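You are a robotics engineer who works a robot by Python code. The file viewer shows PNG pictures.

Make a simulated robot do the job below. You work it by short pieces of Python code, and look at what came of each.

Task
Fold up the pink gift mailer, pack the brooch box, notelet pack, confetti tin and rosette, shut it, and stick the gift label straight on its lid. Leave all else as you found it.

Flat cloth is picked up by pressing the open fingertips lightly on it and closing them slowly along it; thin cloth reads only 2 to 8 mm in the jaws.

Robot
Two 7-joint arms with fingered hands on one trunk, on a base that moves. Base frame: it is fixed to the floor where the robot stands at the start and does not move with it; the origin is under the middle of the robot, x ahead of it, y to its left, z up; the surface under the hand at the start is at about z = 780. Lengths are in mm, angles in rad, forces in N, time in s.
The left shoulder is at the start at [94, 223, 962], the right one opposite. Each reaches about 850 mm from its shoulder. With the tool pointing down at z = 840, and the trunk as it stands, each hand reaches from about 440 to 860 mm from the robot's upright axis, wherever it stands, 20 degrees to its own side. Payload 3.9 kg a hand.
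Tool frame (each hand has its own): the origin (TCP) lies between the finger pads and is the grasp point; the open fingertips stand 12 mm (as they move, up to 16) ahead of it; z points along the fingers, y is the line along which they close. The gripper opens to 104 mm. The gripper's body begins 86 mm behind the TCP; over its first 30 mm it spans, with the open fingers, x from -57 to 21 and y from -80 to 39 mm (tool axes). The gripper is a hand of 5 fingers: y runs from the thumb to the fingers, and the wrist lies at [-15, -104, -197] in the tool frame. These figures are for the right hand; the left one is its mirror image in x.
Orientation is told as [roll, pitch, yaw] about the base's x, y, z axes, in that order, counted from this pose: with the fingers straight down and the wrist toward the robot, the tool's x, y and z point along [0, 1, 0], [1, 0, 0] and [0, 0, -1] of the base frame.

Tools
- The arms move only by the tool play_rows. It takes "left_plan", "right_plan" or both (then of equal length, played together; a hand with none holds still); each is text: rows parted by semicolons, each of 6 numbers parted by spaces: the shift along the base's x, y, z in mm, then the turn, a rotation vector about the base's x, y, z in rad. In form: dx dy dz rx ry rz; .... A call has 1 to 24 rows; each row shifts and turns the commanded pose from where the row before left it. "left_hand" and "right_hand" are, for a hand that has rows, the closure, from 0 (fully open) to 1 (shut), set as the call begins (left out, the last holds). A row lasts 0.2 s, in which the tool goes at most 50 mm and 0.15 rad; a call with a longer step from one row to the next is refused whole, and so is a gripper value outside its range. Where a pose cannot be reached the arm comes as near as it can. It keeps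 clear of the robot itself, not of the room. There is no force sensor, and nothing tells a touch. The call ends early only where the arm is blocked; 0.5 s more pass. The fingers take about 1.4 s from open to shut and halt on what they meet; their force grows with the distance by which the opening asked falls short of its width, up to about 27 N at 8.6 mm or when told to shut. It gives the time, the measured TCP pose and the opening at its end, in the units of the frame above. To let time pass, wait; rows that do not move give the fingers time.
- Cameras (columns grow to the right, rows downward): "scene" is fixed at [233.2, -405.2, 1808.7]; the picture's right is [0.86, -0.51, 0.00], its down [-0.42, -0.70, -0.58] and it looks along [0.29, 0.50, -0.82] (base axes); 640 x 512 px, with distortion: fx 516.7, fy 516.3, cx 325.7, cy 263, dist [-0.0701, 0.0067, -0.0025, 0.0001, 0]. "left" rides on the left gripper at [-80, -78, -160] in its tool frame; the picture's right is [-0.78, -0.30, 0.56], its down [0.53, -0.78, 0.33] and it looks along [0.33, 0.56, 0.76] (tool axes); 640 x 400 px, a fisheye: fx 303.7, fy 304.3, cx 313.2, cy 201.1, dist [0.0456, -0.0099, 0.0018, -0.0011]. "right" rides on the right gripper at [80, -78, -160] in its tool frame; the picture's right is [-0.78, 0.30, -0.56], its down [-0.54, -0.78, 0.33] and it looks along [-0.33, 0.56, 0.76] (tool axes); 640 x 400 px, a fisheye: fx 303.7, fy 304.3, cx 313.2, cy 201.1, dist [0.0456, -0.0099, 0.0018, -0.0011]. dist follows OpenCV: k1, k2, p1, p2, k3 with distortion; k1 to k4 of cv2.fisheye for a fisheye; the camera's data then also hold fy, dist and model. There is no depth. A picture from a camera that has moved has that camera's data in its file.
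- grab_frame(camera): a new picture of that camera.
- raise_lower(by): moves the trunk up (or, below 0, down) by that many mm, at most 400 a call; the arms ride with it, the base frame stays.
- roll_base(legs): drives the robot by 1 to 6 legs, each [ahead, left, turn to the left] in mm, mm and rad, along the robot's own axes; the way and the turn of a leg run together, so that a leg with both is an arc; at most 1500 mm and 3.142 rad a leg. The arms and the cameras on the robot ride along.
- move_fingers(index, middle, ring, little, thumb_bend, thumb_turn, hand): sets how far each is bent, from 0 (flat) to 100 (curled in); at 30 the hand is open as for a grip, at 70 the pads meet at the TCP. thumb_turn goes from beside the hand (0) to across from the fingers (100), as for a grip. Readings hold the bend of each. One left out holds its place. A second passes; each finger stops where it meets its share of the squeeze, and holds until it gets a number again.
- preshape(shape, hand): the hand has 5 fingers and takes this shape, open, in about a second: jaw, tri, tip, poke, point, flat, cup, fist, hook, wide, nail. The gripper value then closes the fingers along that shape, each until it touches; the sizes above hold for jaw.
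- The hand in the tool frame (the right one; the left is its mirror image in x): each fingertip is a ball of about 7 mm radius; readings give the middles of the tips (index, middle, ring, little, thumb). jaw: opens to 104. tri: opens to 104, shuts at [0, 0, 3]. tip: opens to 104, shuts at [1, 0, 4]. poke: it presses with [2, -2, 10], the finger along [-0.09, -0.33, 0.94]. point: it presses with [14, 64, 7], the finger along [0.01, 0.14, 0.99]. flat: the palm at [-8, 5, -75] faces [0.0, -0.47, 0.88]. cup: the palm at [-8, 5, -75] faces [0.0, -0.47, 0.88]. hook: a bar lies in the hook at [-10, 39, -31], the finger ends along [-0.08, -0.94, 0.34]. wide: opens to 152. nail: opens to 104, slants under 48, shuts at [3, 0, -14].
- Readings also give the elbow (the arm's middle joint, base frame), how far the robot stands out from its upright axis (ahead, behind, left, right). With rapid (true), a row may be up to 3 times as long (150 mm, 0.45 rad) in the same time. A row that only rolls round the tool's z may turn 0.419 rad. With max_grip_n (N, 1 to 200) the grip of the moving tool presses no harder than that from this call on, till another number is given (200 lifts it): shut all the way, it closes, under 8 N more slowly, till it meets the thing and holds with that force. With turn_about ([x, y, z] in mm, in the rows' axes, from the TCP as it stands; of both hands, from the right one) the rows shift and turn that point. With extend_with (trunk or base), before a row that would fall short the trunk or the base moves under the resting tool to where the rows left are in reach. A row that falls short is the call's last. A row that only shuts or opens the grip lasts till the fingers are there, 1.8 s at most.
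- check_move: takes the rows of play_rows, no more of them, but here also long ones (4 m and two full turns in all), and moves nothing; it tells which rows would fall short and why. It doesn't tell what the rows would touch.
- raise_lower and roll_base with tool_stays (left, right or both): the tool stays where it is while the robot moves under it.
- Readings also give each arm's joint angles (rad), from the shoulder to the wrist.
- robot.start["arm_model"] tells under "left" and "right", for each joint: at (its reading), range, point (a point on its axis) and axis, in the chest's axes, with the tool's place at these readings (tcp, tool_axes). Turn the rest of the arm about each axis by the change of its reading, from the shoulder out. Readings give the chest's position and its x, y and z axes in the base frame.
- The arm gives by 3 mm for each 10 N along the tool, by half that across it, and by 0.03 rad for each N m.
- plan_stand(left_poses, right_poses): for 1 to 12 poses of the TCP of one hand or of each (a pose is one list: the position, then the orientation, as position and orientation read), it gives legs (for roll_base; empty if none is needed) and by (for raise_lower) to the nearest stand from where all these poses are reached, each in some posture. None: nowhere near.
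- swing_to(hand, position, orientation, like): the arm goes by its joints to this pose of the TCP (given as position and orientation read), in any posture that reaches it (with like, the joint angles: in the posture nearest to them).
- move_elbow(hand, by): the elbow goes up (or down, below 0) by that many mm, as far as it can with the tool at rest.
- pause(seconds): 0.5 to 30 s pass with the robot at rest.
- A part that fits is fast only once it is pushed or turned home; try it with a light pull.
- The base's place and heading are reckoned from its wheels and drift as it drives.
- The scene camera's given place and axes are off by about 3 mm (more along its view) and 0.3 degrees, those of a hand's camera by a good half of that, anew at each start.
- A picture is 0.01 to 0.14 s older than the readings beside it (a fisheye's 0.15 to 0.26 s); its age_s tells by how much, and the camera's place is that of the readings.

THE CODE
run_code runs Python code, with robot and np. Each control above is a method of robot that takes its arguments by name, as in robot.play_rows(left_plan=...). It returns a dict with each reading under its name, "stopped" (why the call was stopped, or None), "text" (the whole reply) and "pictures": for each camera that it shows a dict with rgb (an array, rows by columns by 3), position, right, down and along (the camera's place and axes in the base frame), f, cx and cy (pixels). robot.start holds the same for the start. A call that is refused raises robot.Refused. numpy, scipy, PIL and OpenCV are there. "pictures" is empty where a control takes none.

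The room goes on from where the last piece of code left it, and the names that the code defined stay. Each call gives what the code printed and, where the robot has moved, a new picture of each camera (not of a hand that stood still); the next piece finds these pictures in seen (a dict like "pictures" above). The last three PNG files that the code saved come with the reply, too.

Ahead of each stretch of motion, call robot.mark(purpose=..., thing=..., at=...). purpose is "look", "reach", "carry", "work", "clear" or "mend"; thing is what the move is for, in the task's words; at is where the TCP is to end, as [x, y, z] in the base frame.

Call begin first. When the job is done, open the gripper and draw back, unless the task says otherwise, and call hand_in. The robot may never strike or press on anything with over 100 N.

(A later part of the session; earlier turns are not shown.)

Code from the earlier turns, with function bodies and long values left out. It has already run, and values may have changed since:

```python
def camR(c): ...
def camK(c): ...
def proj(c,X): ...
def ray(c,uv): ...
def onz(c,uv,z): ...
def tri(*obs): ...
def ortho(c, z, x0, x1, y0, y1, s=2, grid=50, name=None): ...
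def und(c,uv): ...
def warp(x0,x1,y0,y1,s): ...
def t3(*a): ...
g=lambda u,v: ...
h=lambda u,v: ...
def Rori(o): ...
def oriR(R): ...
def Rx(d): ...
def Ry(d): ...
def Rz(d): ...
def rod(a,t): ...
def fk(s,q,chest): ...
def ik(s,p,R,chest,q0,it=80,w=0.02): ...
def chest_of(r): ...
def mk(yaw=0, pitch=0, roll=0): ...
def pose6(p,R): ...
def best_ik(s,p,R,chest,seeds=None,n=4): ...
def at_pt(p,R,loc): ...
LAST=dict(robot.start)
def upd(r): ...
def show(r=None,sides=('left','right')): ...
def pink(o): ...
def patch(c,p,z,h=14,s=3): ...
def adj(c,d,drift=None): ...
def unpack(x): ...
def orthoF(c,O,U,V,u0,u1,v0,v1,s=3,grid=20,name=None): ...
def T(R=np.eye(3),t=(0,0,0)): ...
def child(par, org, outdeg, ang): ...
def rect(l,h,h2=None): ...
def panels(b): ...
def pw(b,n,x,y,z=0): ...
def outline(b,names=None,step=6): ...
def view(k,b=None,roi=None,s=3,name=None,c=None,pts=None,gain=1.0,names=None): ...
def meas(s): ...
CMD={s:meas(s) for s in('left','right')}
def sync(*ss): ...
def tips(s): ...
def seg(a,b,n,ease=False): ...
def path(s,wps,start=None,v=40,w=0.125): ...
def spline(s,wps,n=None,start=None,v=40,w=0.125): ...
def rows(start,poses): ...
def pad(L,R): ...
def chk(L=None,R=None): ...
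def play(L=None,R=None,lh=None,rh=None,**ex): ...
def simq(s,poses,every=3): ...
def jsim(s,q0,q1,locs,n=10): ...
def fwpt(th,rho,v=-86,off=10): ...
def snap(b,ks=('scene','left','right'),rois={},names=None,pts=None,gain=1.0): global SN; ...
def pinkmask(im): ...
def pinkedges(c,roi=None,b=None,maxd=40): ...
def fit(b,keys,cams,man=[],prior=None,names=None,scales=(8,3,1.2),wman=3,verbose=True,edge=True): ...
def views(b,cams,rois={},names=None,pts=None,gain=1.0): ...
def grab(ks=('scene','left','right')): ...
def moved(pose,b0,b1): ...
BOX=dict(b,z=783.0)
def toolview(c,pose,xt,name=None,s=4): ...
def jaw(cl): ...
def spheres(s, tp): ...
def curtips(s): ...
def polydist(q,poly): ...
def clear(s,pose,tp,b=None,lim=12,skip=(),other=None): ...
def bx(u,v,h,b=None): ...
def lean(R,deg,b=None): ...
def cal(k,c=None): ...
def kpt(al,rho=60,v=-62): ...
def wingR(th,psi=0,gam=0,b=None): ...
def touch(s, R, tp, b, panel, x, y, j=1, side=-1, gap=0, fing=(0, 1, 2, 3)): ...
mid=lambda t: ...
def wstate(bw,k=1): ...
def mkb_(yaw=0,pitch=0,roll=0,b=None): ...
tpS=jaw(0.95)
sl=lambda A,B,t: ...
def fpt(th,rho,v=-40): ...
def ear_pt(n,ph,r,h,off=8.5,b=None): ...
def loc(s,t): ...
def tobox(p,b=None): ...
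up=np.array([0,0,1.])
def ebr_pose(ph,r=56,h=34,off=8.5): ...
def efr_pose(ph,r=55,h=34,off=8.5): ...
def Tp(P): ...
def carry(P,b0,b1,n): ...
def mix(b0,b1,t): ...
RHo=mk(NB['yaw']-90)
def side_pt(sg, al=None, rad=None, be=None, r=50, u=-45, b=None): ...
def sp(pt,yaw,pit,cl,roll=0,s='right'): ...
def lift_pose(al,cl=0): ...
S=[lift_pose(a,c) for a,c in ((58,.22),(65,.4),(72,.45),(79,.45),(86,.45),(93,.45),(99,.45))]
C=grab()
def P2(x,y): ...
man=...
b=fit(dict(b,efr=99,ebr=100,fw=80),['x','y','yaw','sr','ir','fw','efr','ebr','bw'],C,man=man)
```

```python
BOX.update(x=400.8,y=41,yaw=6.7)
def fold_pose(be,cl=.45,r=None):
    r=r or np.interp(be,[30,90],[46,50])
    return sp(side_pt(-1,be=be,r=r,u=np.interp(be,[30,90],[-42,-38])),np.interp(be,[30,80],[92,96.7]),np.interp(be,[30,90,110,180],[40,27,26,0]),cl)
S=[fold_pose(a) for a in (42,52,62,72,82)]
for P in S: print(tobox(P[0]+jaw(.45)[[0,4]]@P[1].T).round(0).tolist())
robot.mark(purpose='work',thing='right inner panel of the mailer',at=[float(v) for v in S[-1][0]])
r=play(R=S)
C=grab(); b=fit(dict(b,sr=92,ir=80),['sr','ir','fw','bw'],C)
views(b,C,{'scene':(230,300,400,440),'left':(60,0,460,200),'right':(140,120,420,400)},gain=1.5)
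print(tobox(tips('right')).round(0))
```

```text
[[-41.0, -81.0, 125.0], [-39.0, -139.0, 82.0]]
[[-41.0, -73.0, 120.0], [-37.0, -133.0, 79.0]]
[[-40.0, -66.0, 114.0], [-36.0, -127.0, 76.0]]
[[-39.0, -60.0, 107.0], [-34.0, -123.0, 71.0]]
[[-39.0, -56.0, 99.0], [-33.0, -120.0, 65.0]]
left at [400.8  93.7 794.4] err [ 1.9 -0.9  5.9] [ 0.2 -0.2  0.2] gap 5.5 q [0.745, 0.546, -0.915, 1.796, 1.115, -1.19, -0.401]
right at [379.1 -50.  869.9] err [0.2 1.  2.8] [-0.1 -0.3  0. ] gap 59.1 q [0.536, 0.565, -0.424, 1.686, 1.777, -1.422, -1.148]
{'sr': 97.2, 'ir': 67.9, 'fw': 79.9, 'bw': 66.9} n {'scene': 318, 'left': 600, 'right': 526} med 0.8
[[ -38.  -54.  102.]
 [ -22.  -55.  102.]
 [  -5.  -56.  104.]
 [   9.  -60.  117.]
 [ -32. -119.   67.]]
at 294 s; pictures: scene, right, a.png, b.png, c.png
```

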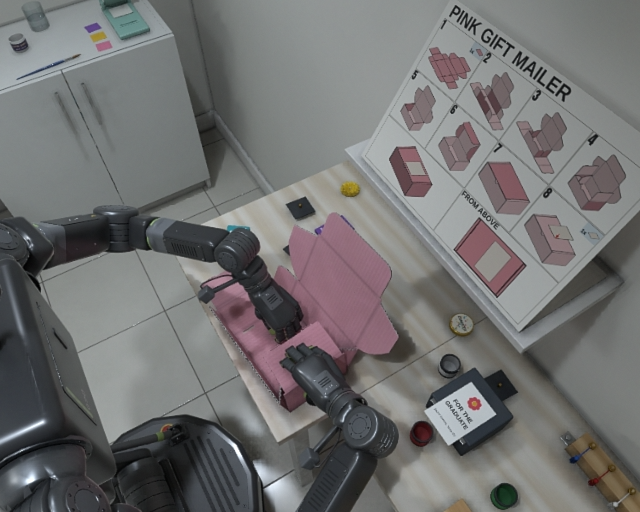

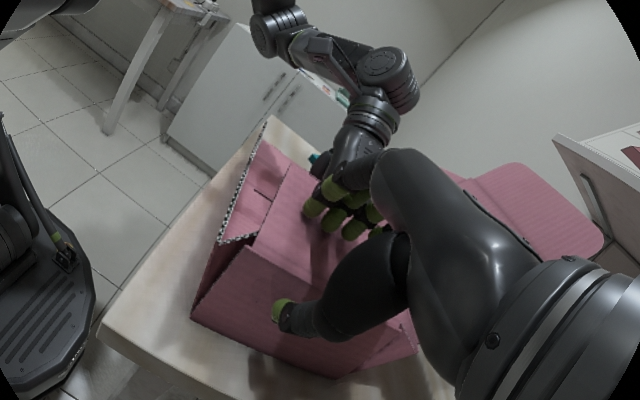

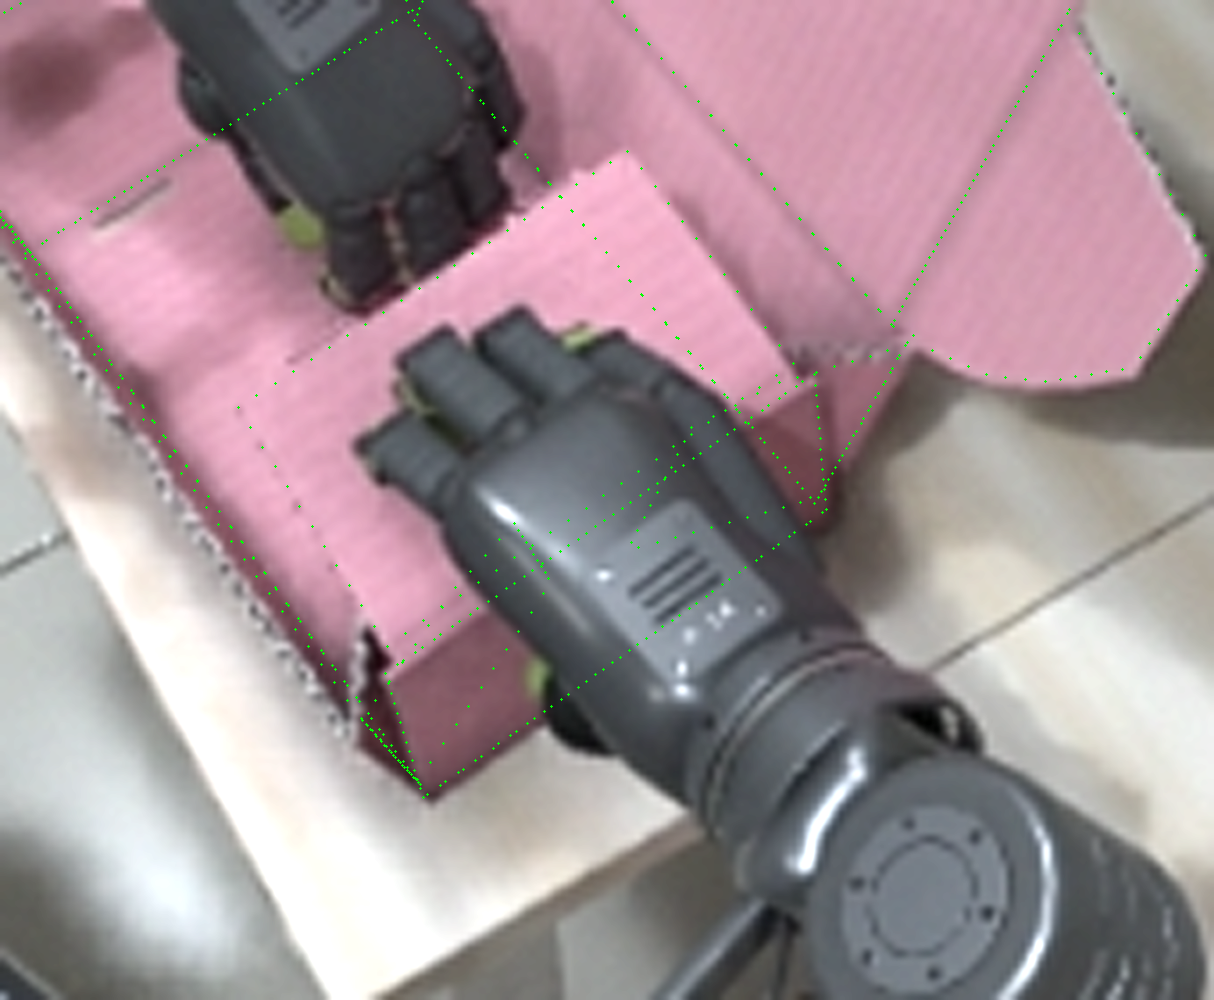

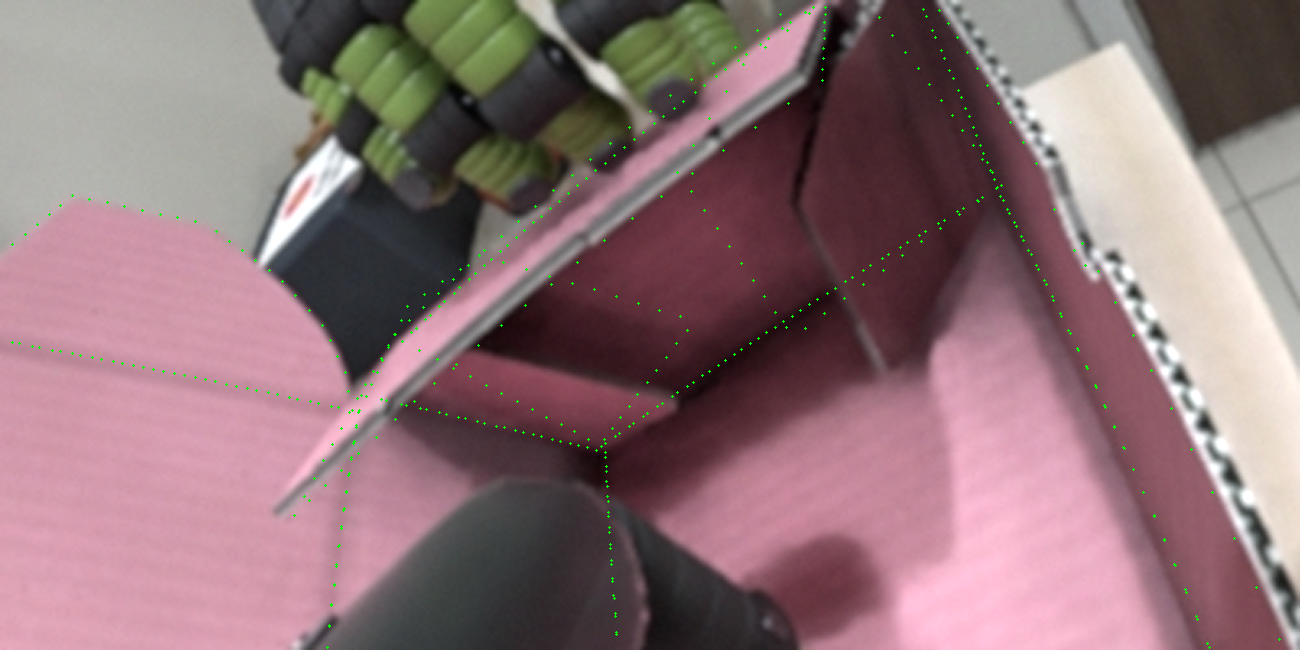

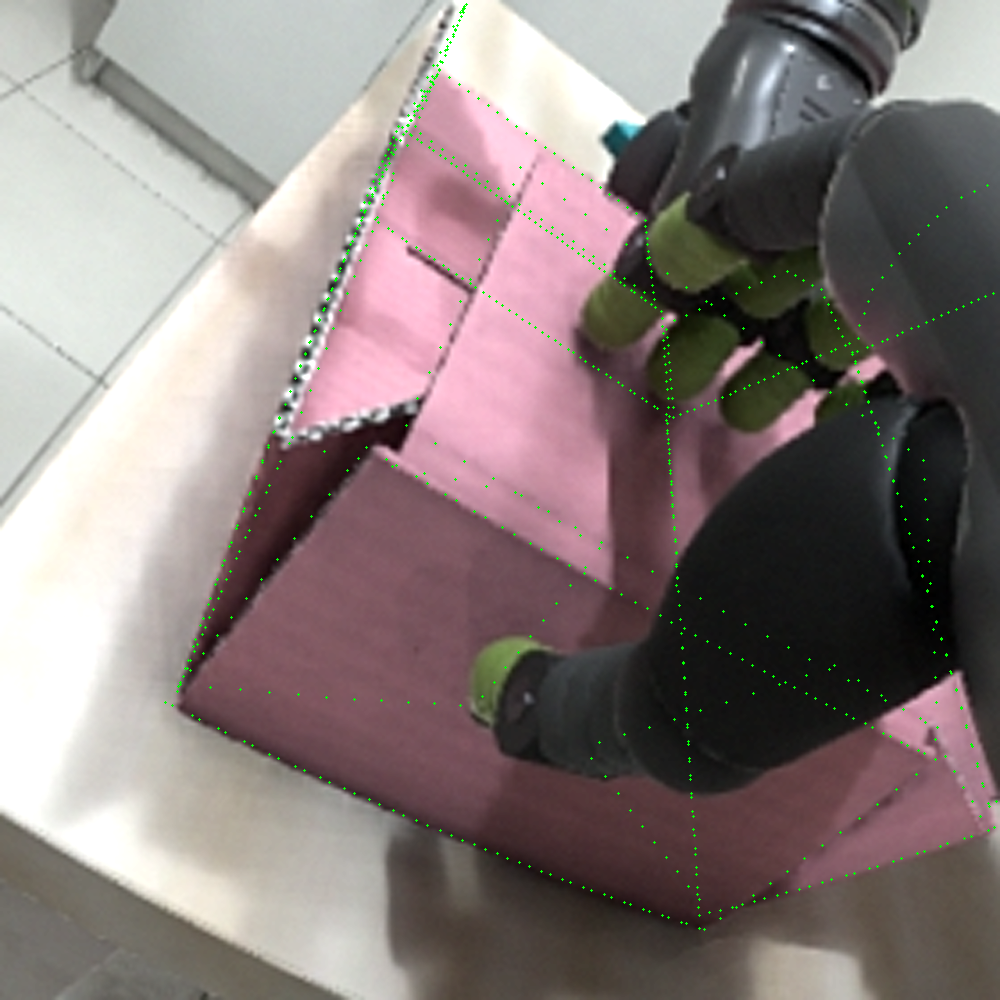

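```python
S=[sp(bx(-38,-60,97),96.7,28,.45),sp(bx(-38,-64,93),96.7,27,.45),sp(bx(-38,-65,91),96.7,27,.45)]
robot.mark(purpose='work',thing='right side wall of the mailer',at=[float(v) for v in S[-1][0]])
r=play(R=S)
C=grab(); b=fit(dict(b,sr=91,ir=87),['sr','ir','fw','bw'],C)
views(b,C,{'scene':(230,300,400,440),'left':(60,0,460,200),'right':(140,120,420,400)},gain=1.5)
print(tobox(tips('right')).round(0))
```

```text
left at [400.8  93.4 794.5] err [ 1.9 -1.2  6. ] [-0.1 -0.2  0.2] gap 5.3 q [0.744, 0.546, -0.913, 1.796, 1.117, -1.187, -0.403]
right at [380.2 -58.2 865.4] err [-0.3  2.1  5. ] [ 0.4 -0.3  0. ] gap 60.9 q [0.545, 0.593, -0.445, 1.682, 1.784, -1.412, -1.159]
{'sr': 97.3, 'ir': 71.3, 'fw': 76.8, 'bw': 67.3} n {'scene': 327, 'left': 624, 'right': 496} med 0.84
[[ -38.  -62.   97.]
 [ -20.  -57.   98.]
 [  -5.  -64.   99.]
 [   9.  -68.  112.]
 [ -32. -127.   63.]]
at 296 s; pictures: scene, right, a.png, b.png, c.png
```

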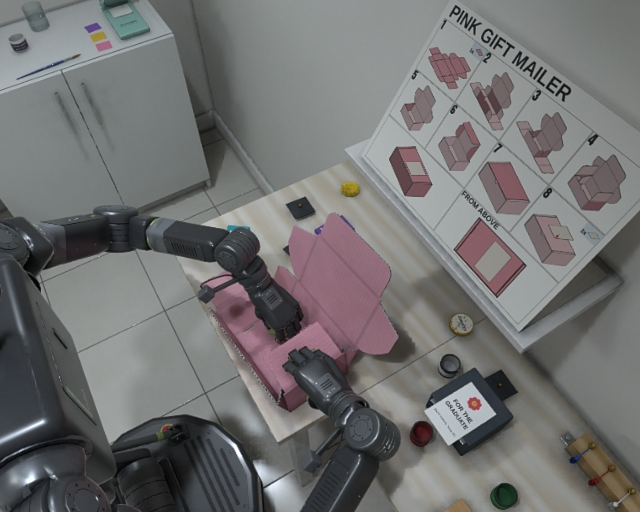

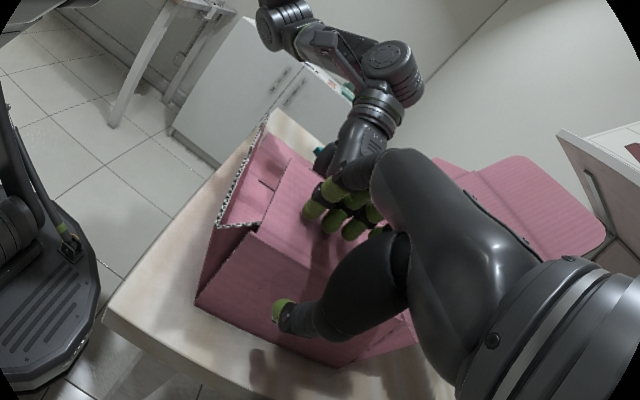

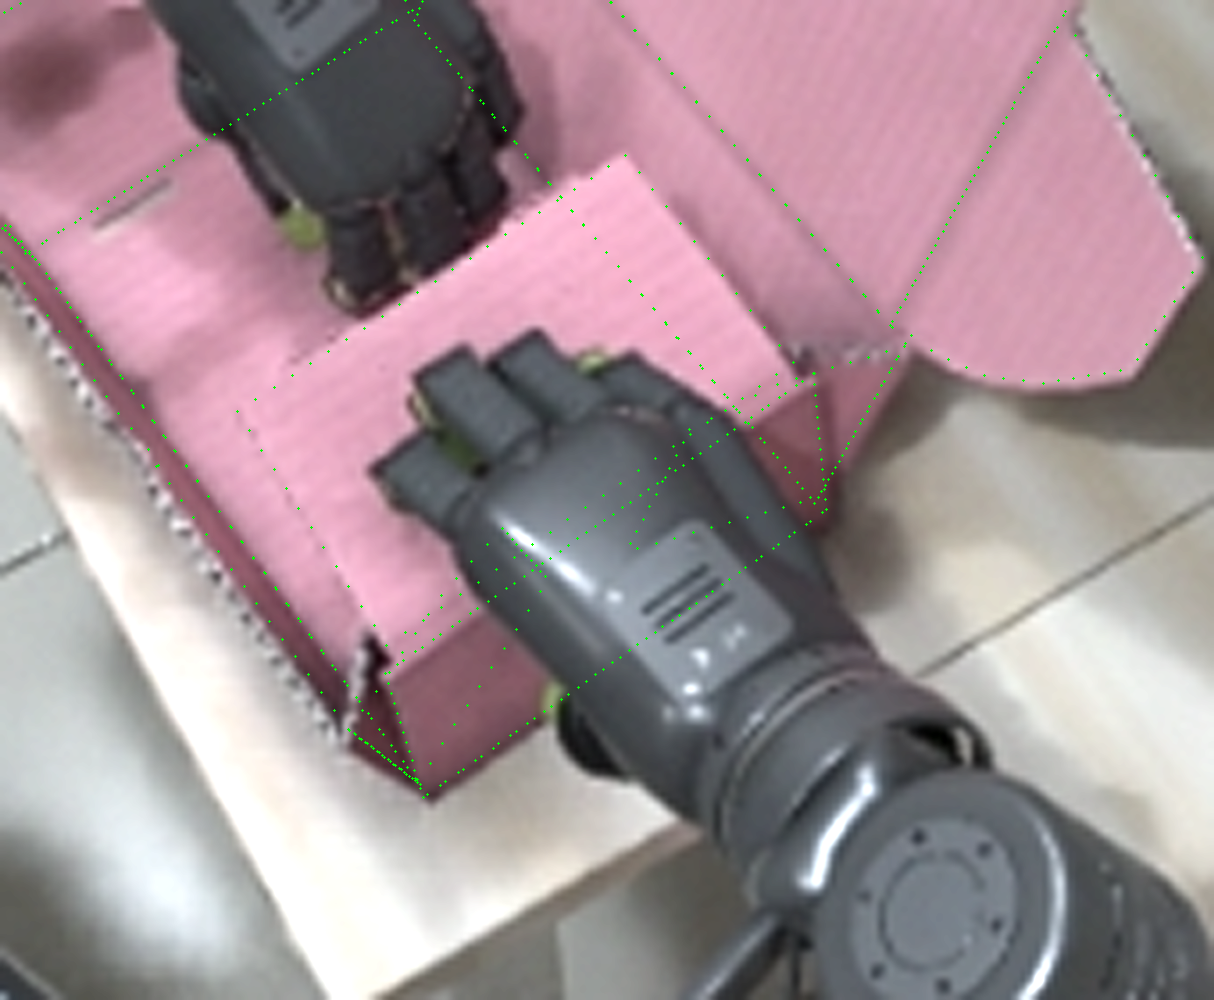

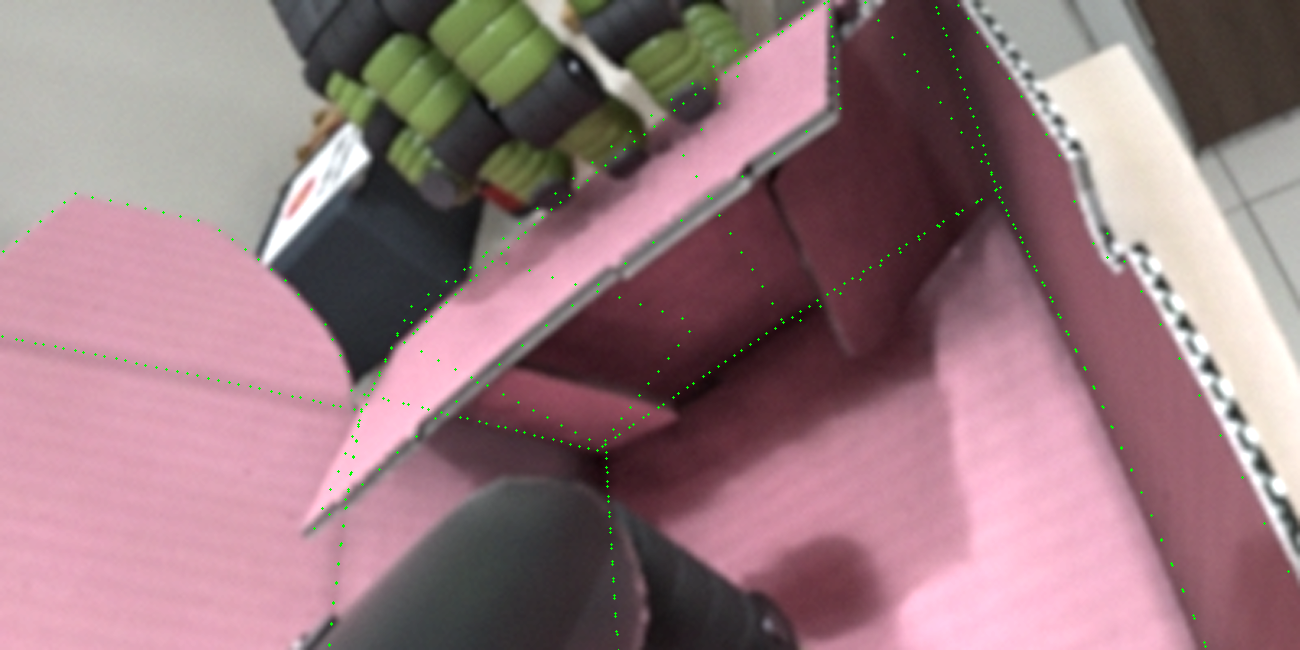

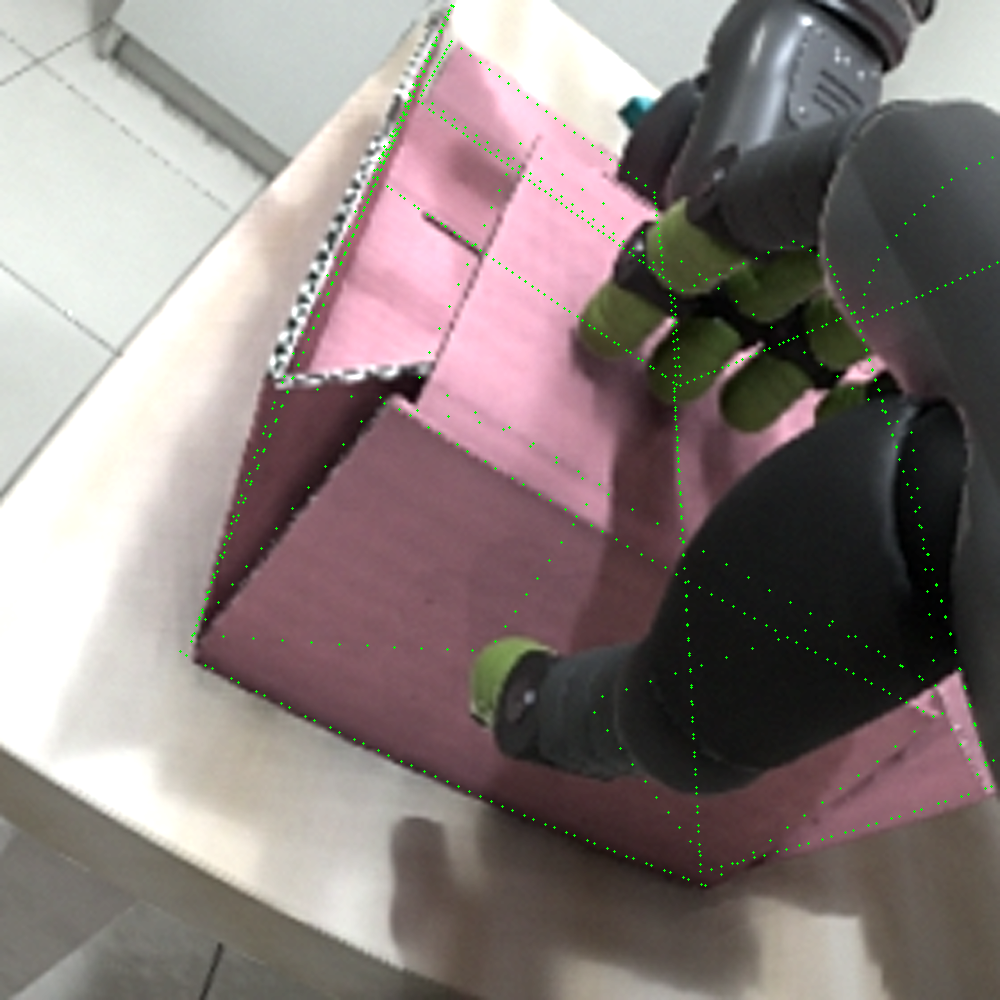

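```python
BOX.update(sr=97,ir=71,fw=76.5,bw=67,efr=118,ebr=118)
OTr=(meas('right'),curtips('right'))
tL=loc('left',tpS)
RF=mk(BOX['yaw']-84,0,12)
def fpush(th,gap=0): return at_pt(pw(dict(BOX,fw=th),'fw',64,25,-(9.5+gap)),RF,tL[3]),RF
for th in (76.5,84,91):
    P=fpush(th); print(P[0].round(0),clear('left',P,tpS,dict(BOX,fw=th),other=OTr))
Pf=fpush(76.5,8)
p0=CMD['left'][0]
A=spline('left',[(p0+[0,0,45],RHo),(bx(-30,35,105),RHo),(np.r_[Pf[0][:2]+[8,8],882],mk(BOX['yaw']-83,0,7)),(Pf[0]+[-3,0,25],RF),Pf])
for P in A: print(P[0].round(0),clear('left',P,tpS,BOX,other=OTr))
simq('left',A,2); chk(L=A)
```

```text
[268.   9. 822.] fw:l -3,lT 0,r 10
[276.  10. 824.] fw:l -1,lT 0,r 12
[284.  10. 826.] fw:lT 0,l 0,rT 11,r 12; ir:l 6
[399.  95. 825.] 
[391.  89. 862.] 
[369.  73. 887.] 
[339.  56. 887.] 
[302.  35. 886.] ir:r 9,rT 12
[272.  18. 883.] 
[259.   9. 857.] 
[261.   8. 820.] fw:l 5,lT 8
1 [ 0.84  0.55 -0.87  1.9   1.18 -1.32 -0.29] 0.0 0.0 elb [209. 426. 962.] wr [ 378.  194. 1059.]
3 [ 0.85  0.51 -0.92  2.1   1.06 -1.39 -0.08] 0.0 0.0 elb [214. 413. 958.] wr [ 320.  159. 1085.]
5 [ 0.81  0.42 -1.06  2.3   0.82 -1.47  0.12] 0.0 0.0 elb [213. 384. 939.] wr [ 240.  118. 1080.]
7 [ 0.69  0.43 -1.22  2.27  0.54 -1.34  0.08] 0.0 0.0 elb [183. 387. 913.] wr [ 212.  104. 1016.]
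every row is in reach
left fingertips at the last pose, as now bent (base frame): [[258.0, -2.0, 817.0], [275.0, 1.0, 820.0], [290.0, 3.0, 827.0], [303.0, 4.0, 842.0], [260.0, 18.0, 819.0]]
at 296 s; pictures: scene
```

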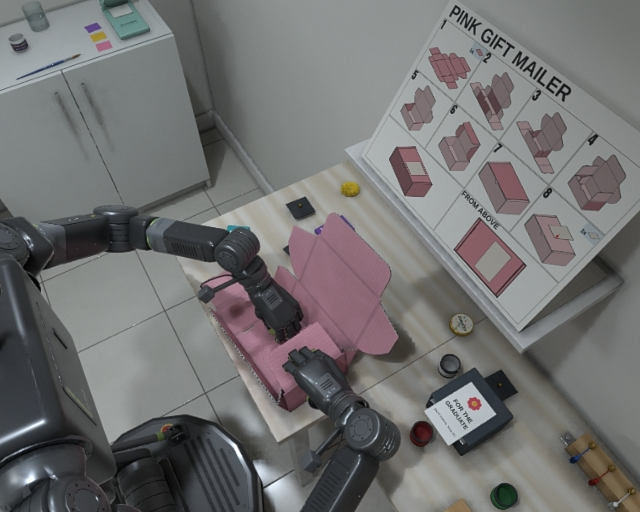

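```python
RF=mk(BOX['yaw']-84,0,14)
def fpush(th,gap=0): return at_pt(pw(dict(BOX,fw=th),'fw',61,8,-(9.5+gap)),RF,tL[3]),RF
Pf=fpush(76.5,5)
A=spline('left',[(p0+[0,0,45],RHo),(bx(-30,48,105),RHo),(np.r_[Pf[0][:2]+[6,6],882],mk(BOX['yaw']-83,0,8)),(Pf[0]+[-4,0,25],RF),Pf])
for P in A+[fpush(91)]: print(P[0].round(0),clear('left',P,tpS,BOX,other=OTr))
Rr=[CMD['right']]*(len(A)-1)+[(CMD['right'][0]+[0,0,3],CMD['right'][1])]
res=robot.check_move(left_plan=rows(CMD['left'],A))['text']; print(res[:100])
if 'fall short' not in res:
    robot.mark(purpose='reach',thing='front wall of the mailer',at=[float(v) for v in Pf[0]])
    r=play(L=A,R=Rr)
    C=grab(); b=fit(dict(BOX),['x','y','yaw','sr','ir','fw','bw'],C)
    views(b,C,{'scene':(200,230,420,440),'right':(140,80,420,400)},gain=1.3)
```

```text
[399.  95. 825.] 
[390.  92. 862.] 
[366.  85. 887.] 
[335.  71. 887.] 
[298.  49. 885.] 
[271.  32. 882.] 
[260.  26. 853.] fw:lT 12
[263.  25. 816.] fw:l 2,lT 4
[283.  27. 822.] fw:r -5,rT -1,lT -1,l -1; ir:l 9
every row is in reach
left fingertips at the last pose, as now bent (base frame): [[261.0, 15.0, 814
left at [263.5  23.5 820.1] err [ 0.5 -1.6  3.8] [ 0.3 -0.6 -0.2] gap 6.8 q [0.684, 0.482, -1.23, 2.316, 0.503, -1.344, 0.072]
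right at [380.8 -58.8 866.7] err [0.3 1.5 3.3] [ 0.1 -0.3 -0.1] gap 57.2 q [0.548, 0.595, -0.445, 1.686, 1.78, -1.414, -1.15]
{'x': 404.0, 'y': 40.9, 'yaw': 6.8, 'sr': 106.3, 'ir': 86.1, 'fw': 71.3, 'bw': 67.4} n {'scene': 309, 'left': 94, 'right': 427} med 0.69
at 299 s; pictures: scene, left, a.png, b.png, c.png
```

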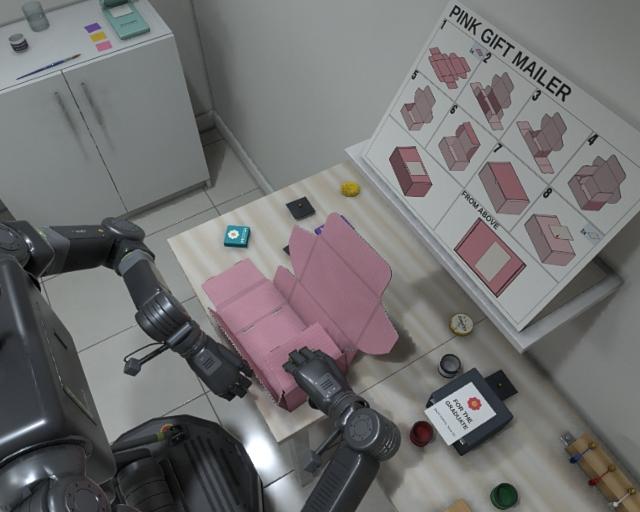

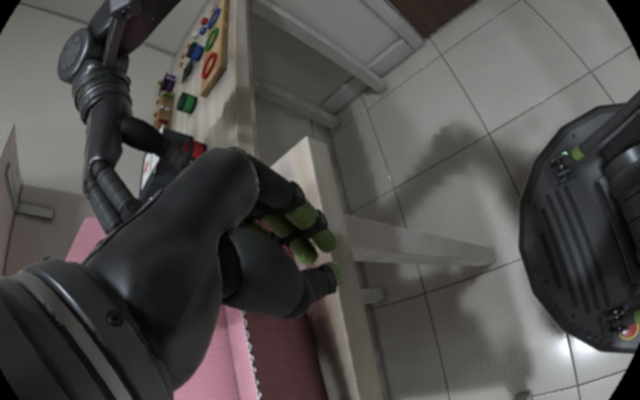

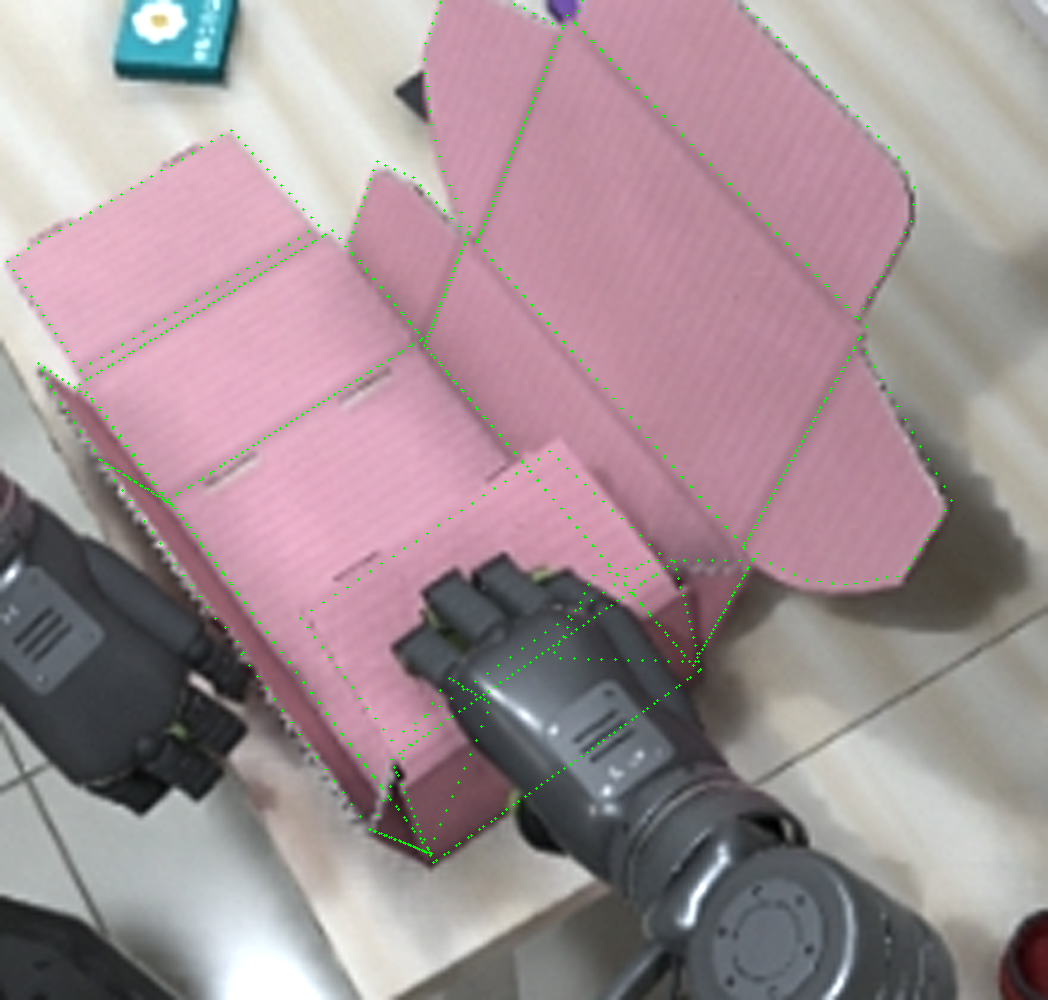

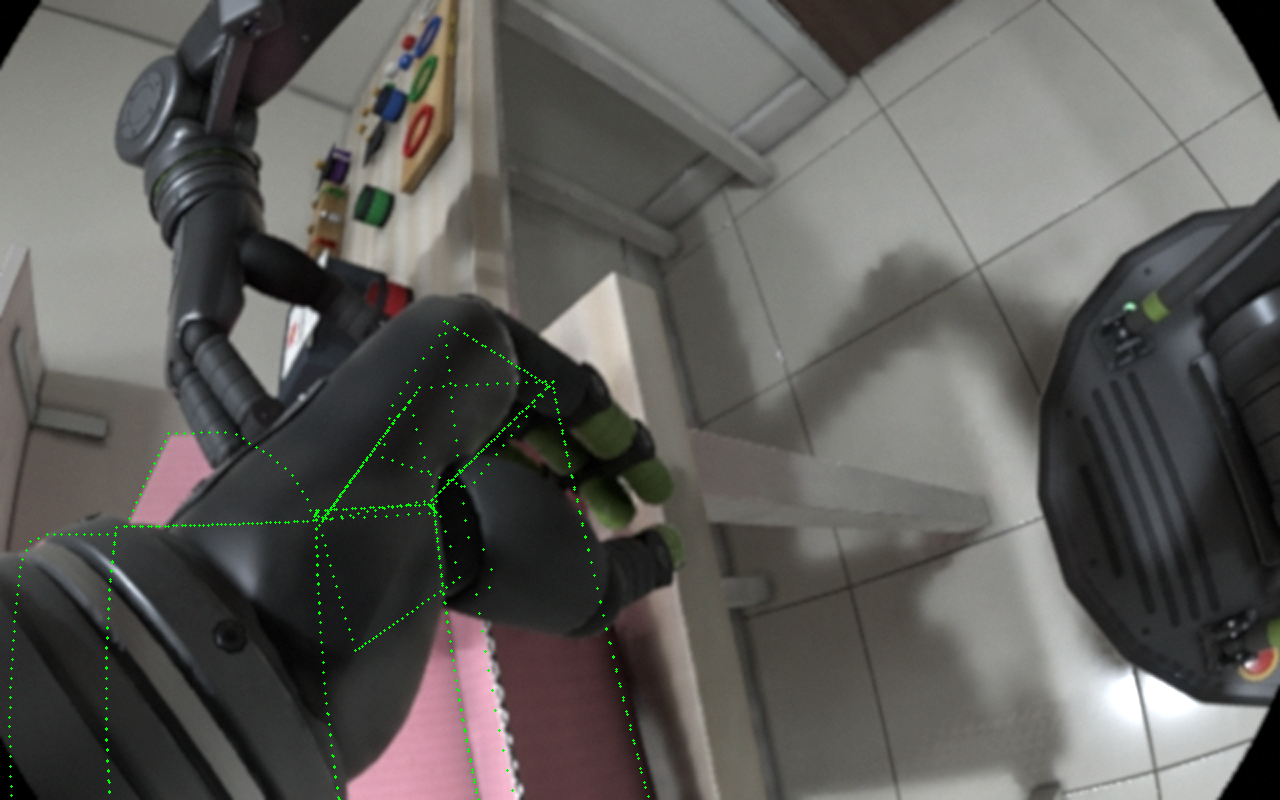

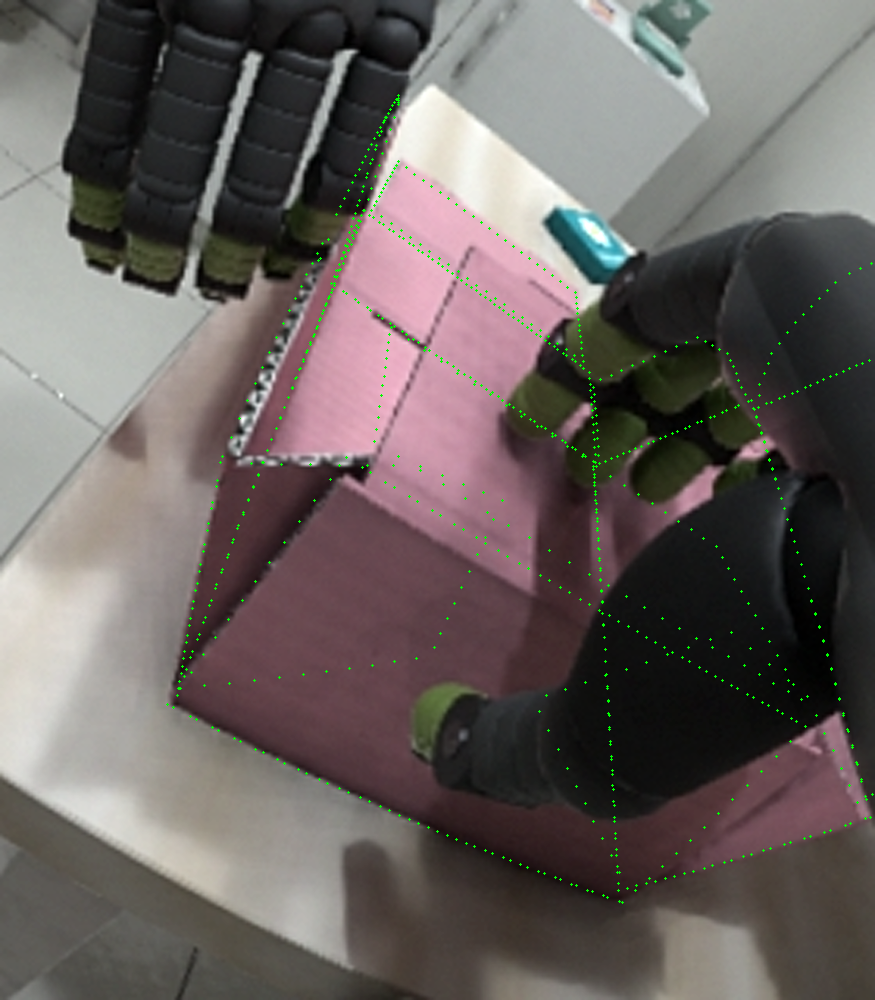

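```python
BOX.update(x=402,y=41,yaw=6.8)
dv=Rz(BOX['yaw'])@np.array([0,1.,0]); du=Rz(BOX['yaw'])@np.array([1.,0,0])
pr,Rr_=CMD['right']
Rr=[(pr+up*z-dv*o,Rr_) for z,o in ((2,0),(4,0),(4,1),(4,2),(4,3),(4,4),(4,4))]
Ll=[CMD['left']]+[fpush(t) for t in (74,77.5,81,84.5,87.5,89.5)]
robot.mark(purpose='work',thing='front wall of the mailer',at=[float(v) for v in Ll[-1][0]])
r=play(L=Ll,R=Rr)
C=grab(); b=fit(dict(BOX,fw=88,sr=93,efr=100),['x','y','yaw','fw','bw'],C)
views(b,C,{'scene':(200,230,420,440),'right':(140,80,420,400)},gain=1.3)
print(tobox(tips('right')).round(0))
```

```text
left at [283.3  26.3 823.3] err [ 0.9 -0.8  2. ] [ 0.2 -0.5 -0.1] gap 6.7 q [0.717, 0.489, -1.199, 2.274, 0.565, -1.318, 0.038]
right at [380.4 -64.6 869.1] err [-0.6 -0.3  1.7] [-0.2 -0.2 -0.1] gap 57.5 q [0.552, 0.606, -0.44, 1.688, 1.785, -1.422, -1.147]
{'x': 411.2, 'y': 45.5, 'yaw': 4.0, 'fw': 82.4, 'bw': 66.3} n {'scene': 310, 'left': 112, 'right': 507} med 0.72
[[ -40.  -68.  100.]
 [ -23.  -70.   99.]
 [  -7.  -70.  102.]
 [   8.  -74.  115.]
 [ -34. -134.   67.]]
at 300 s; pictures: scene, right, left, a.png, b.png, c.png
```

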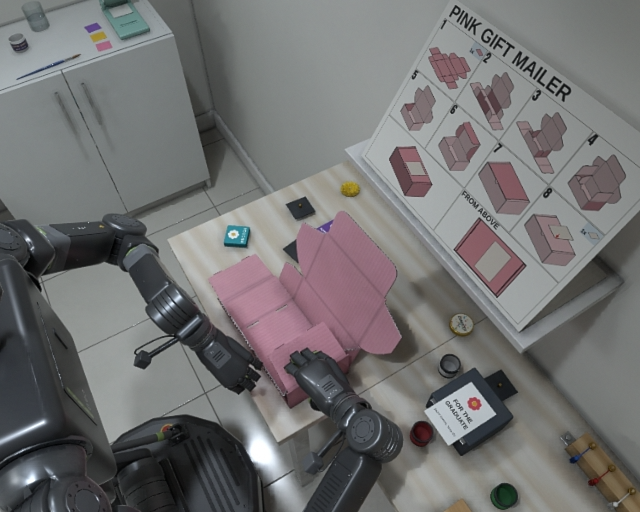

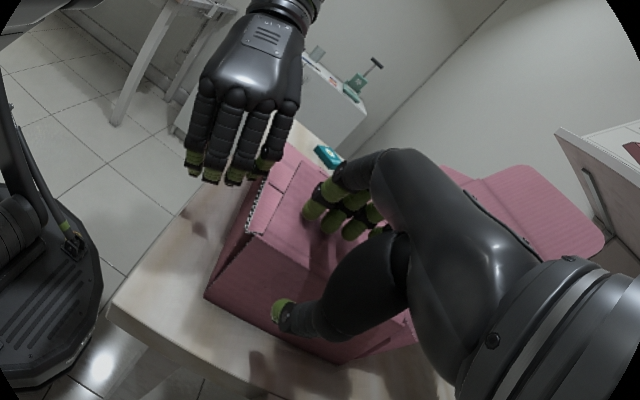

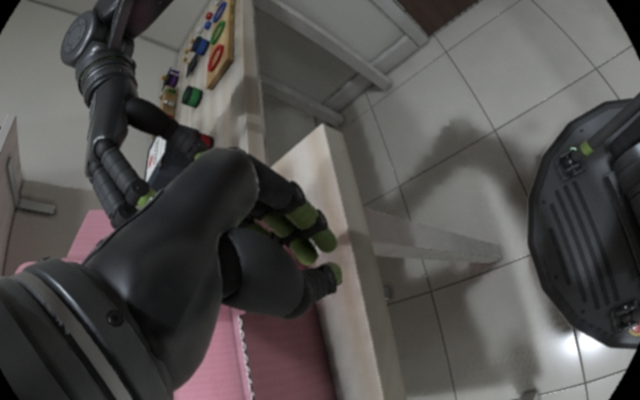

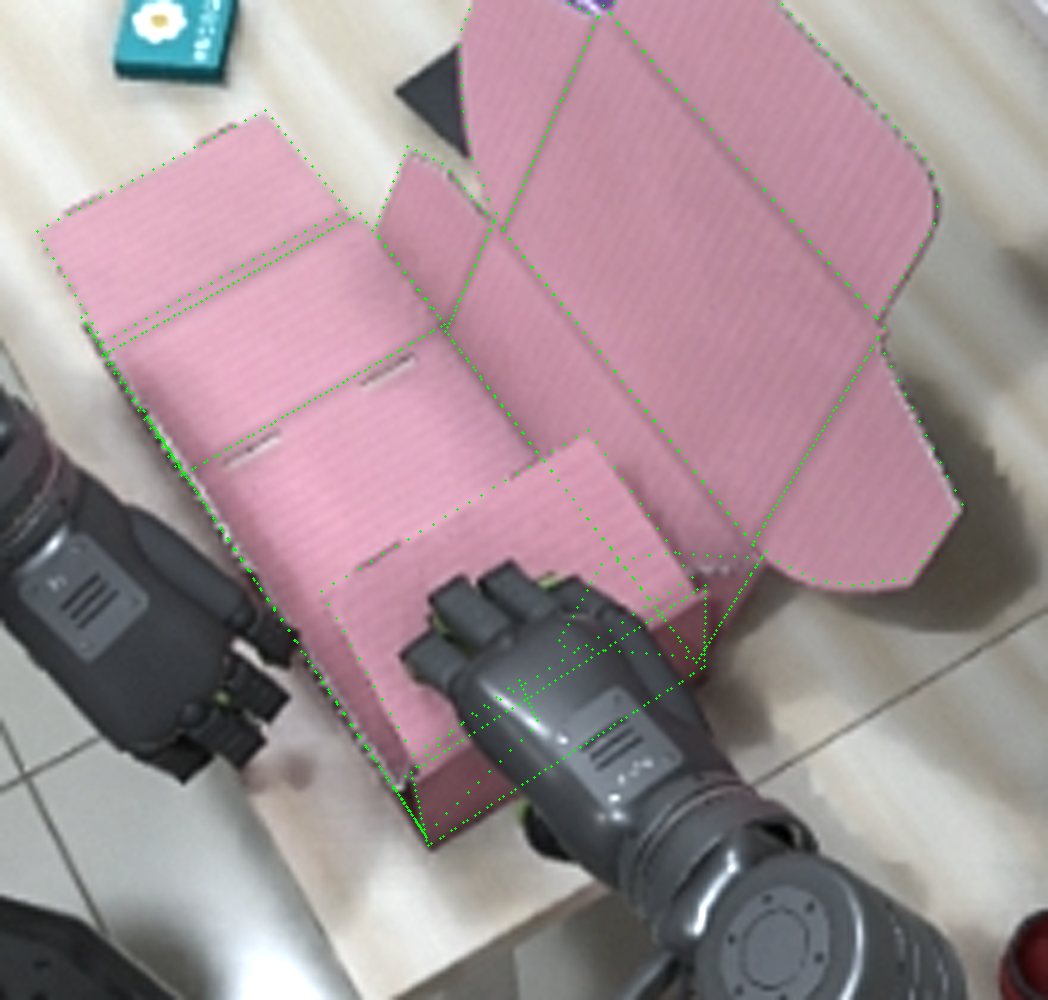

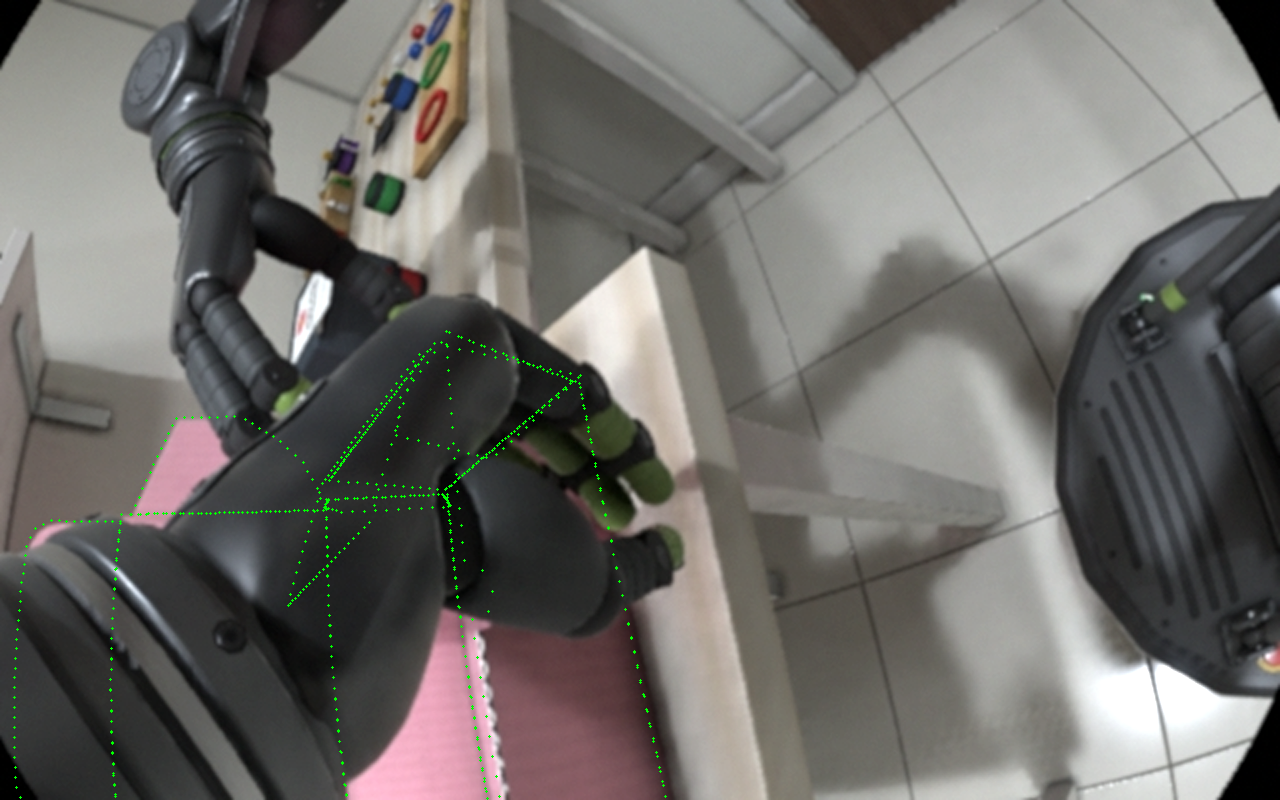

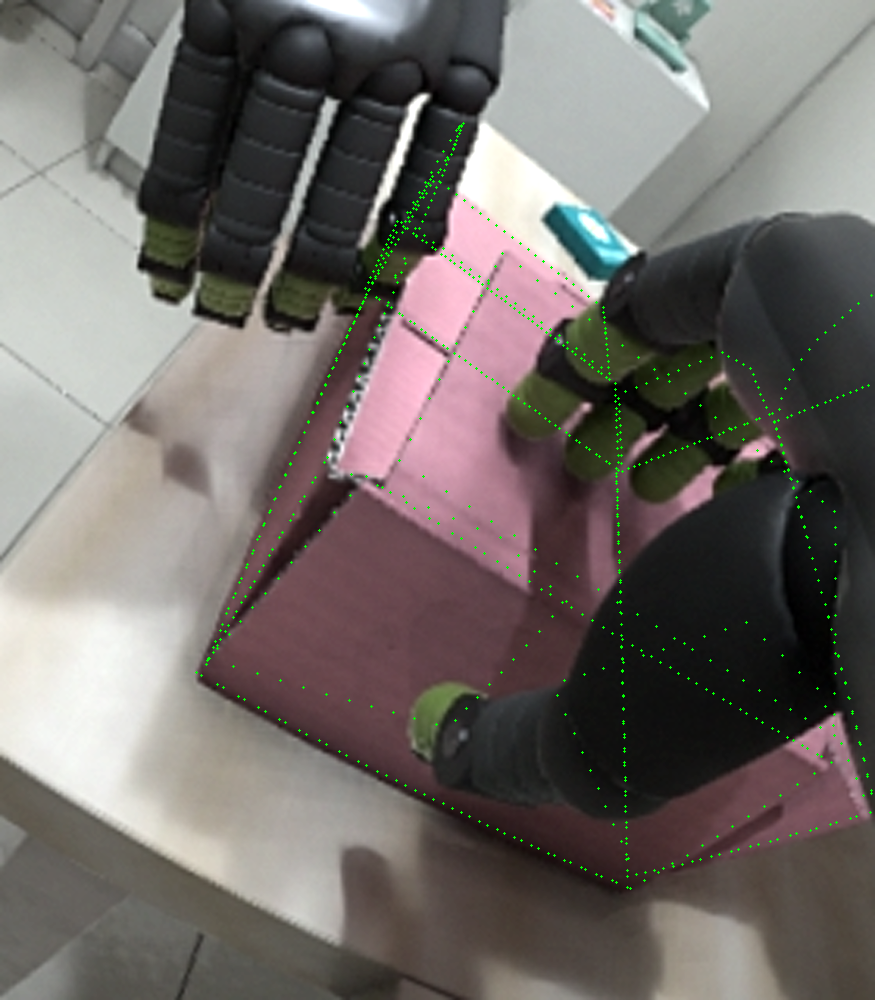

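```python
BOX.update(x=411.2,y=45.5,yaw=4.0,fw=83,sr=92.5,bw=66.3,efr=100)
pr,Rr_=CMD['right']
Rr=[(pr-up*z,Rr_) for z in (2.5,5,5,5,5)]
du=Rz(BOX['yaw'])@np.array([1.,0,0]); dv=Rz(BOX['yaw'])@np.array([0,1.,0])
pl,Rl=CMD['left']
Ll=[(pl+du*d,Rl) for d in (0,0,3,6,8.5)]
robot.mark(purpose='work',thing='front wall of the mailer',at=[float(v) for v in Ll[-1][0]])
r=play(L=Ll,R=Rr)
C=grab(); b=fit(dict(BOX,fw=89),['x','y','yaw','fw','bw'],C)
views(b,C,{'scene':(200,230,420,440),'right':(140,80,420,400)},gain=1.3)
print(tobox(tips('right'),b).round(0))
```

```text
left at [290.8  27.1 825.2] err [-0.1 -0.6  3.9] [ 0.3 -0.6 -0.2] gap 6.7 q [0.73, 0.492, -1.189, 2.253, 0.588, -1.302, 0.021]
right at [381.4 -65.2 867.7] err [ 0.4 -0.9  5.3] [-0.  -0.3 -0.1] gap 57.8 q [0.545, 0.604, -0.436, 1.681, 1.789, -1.419, -1.159]
{'x': 412.7, 'y': 48.3, 'yaw': 3.2, 'fw': 87.1, 'bw': 67.0} n {'scene': 298, 'left': 150, 'right': 429} med 0.87
[[ -46.  -78.   99.]
 [ -29.  -78.   98.]
 [ -12.  -78.  101.]
 [   2.  -81.  114.]
 [ -36. -143.   65.]]
at 303 s; pictures: scene, left, a.png, b.png, c.png
```

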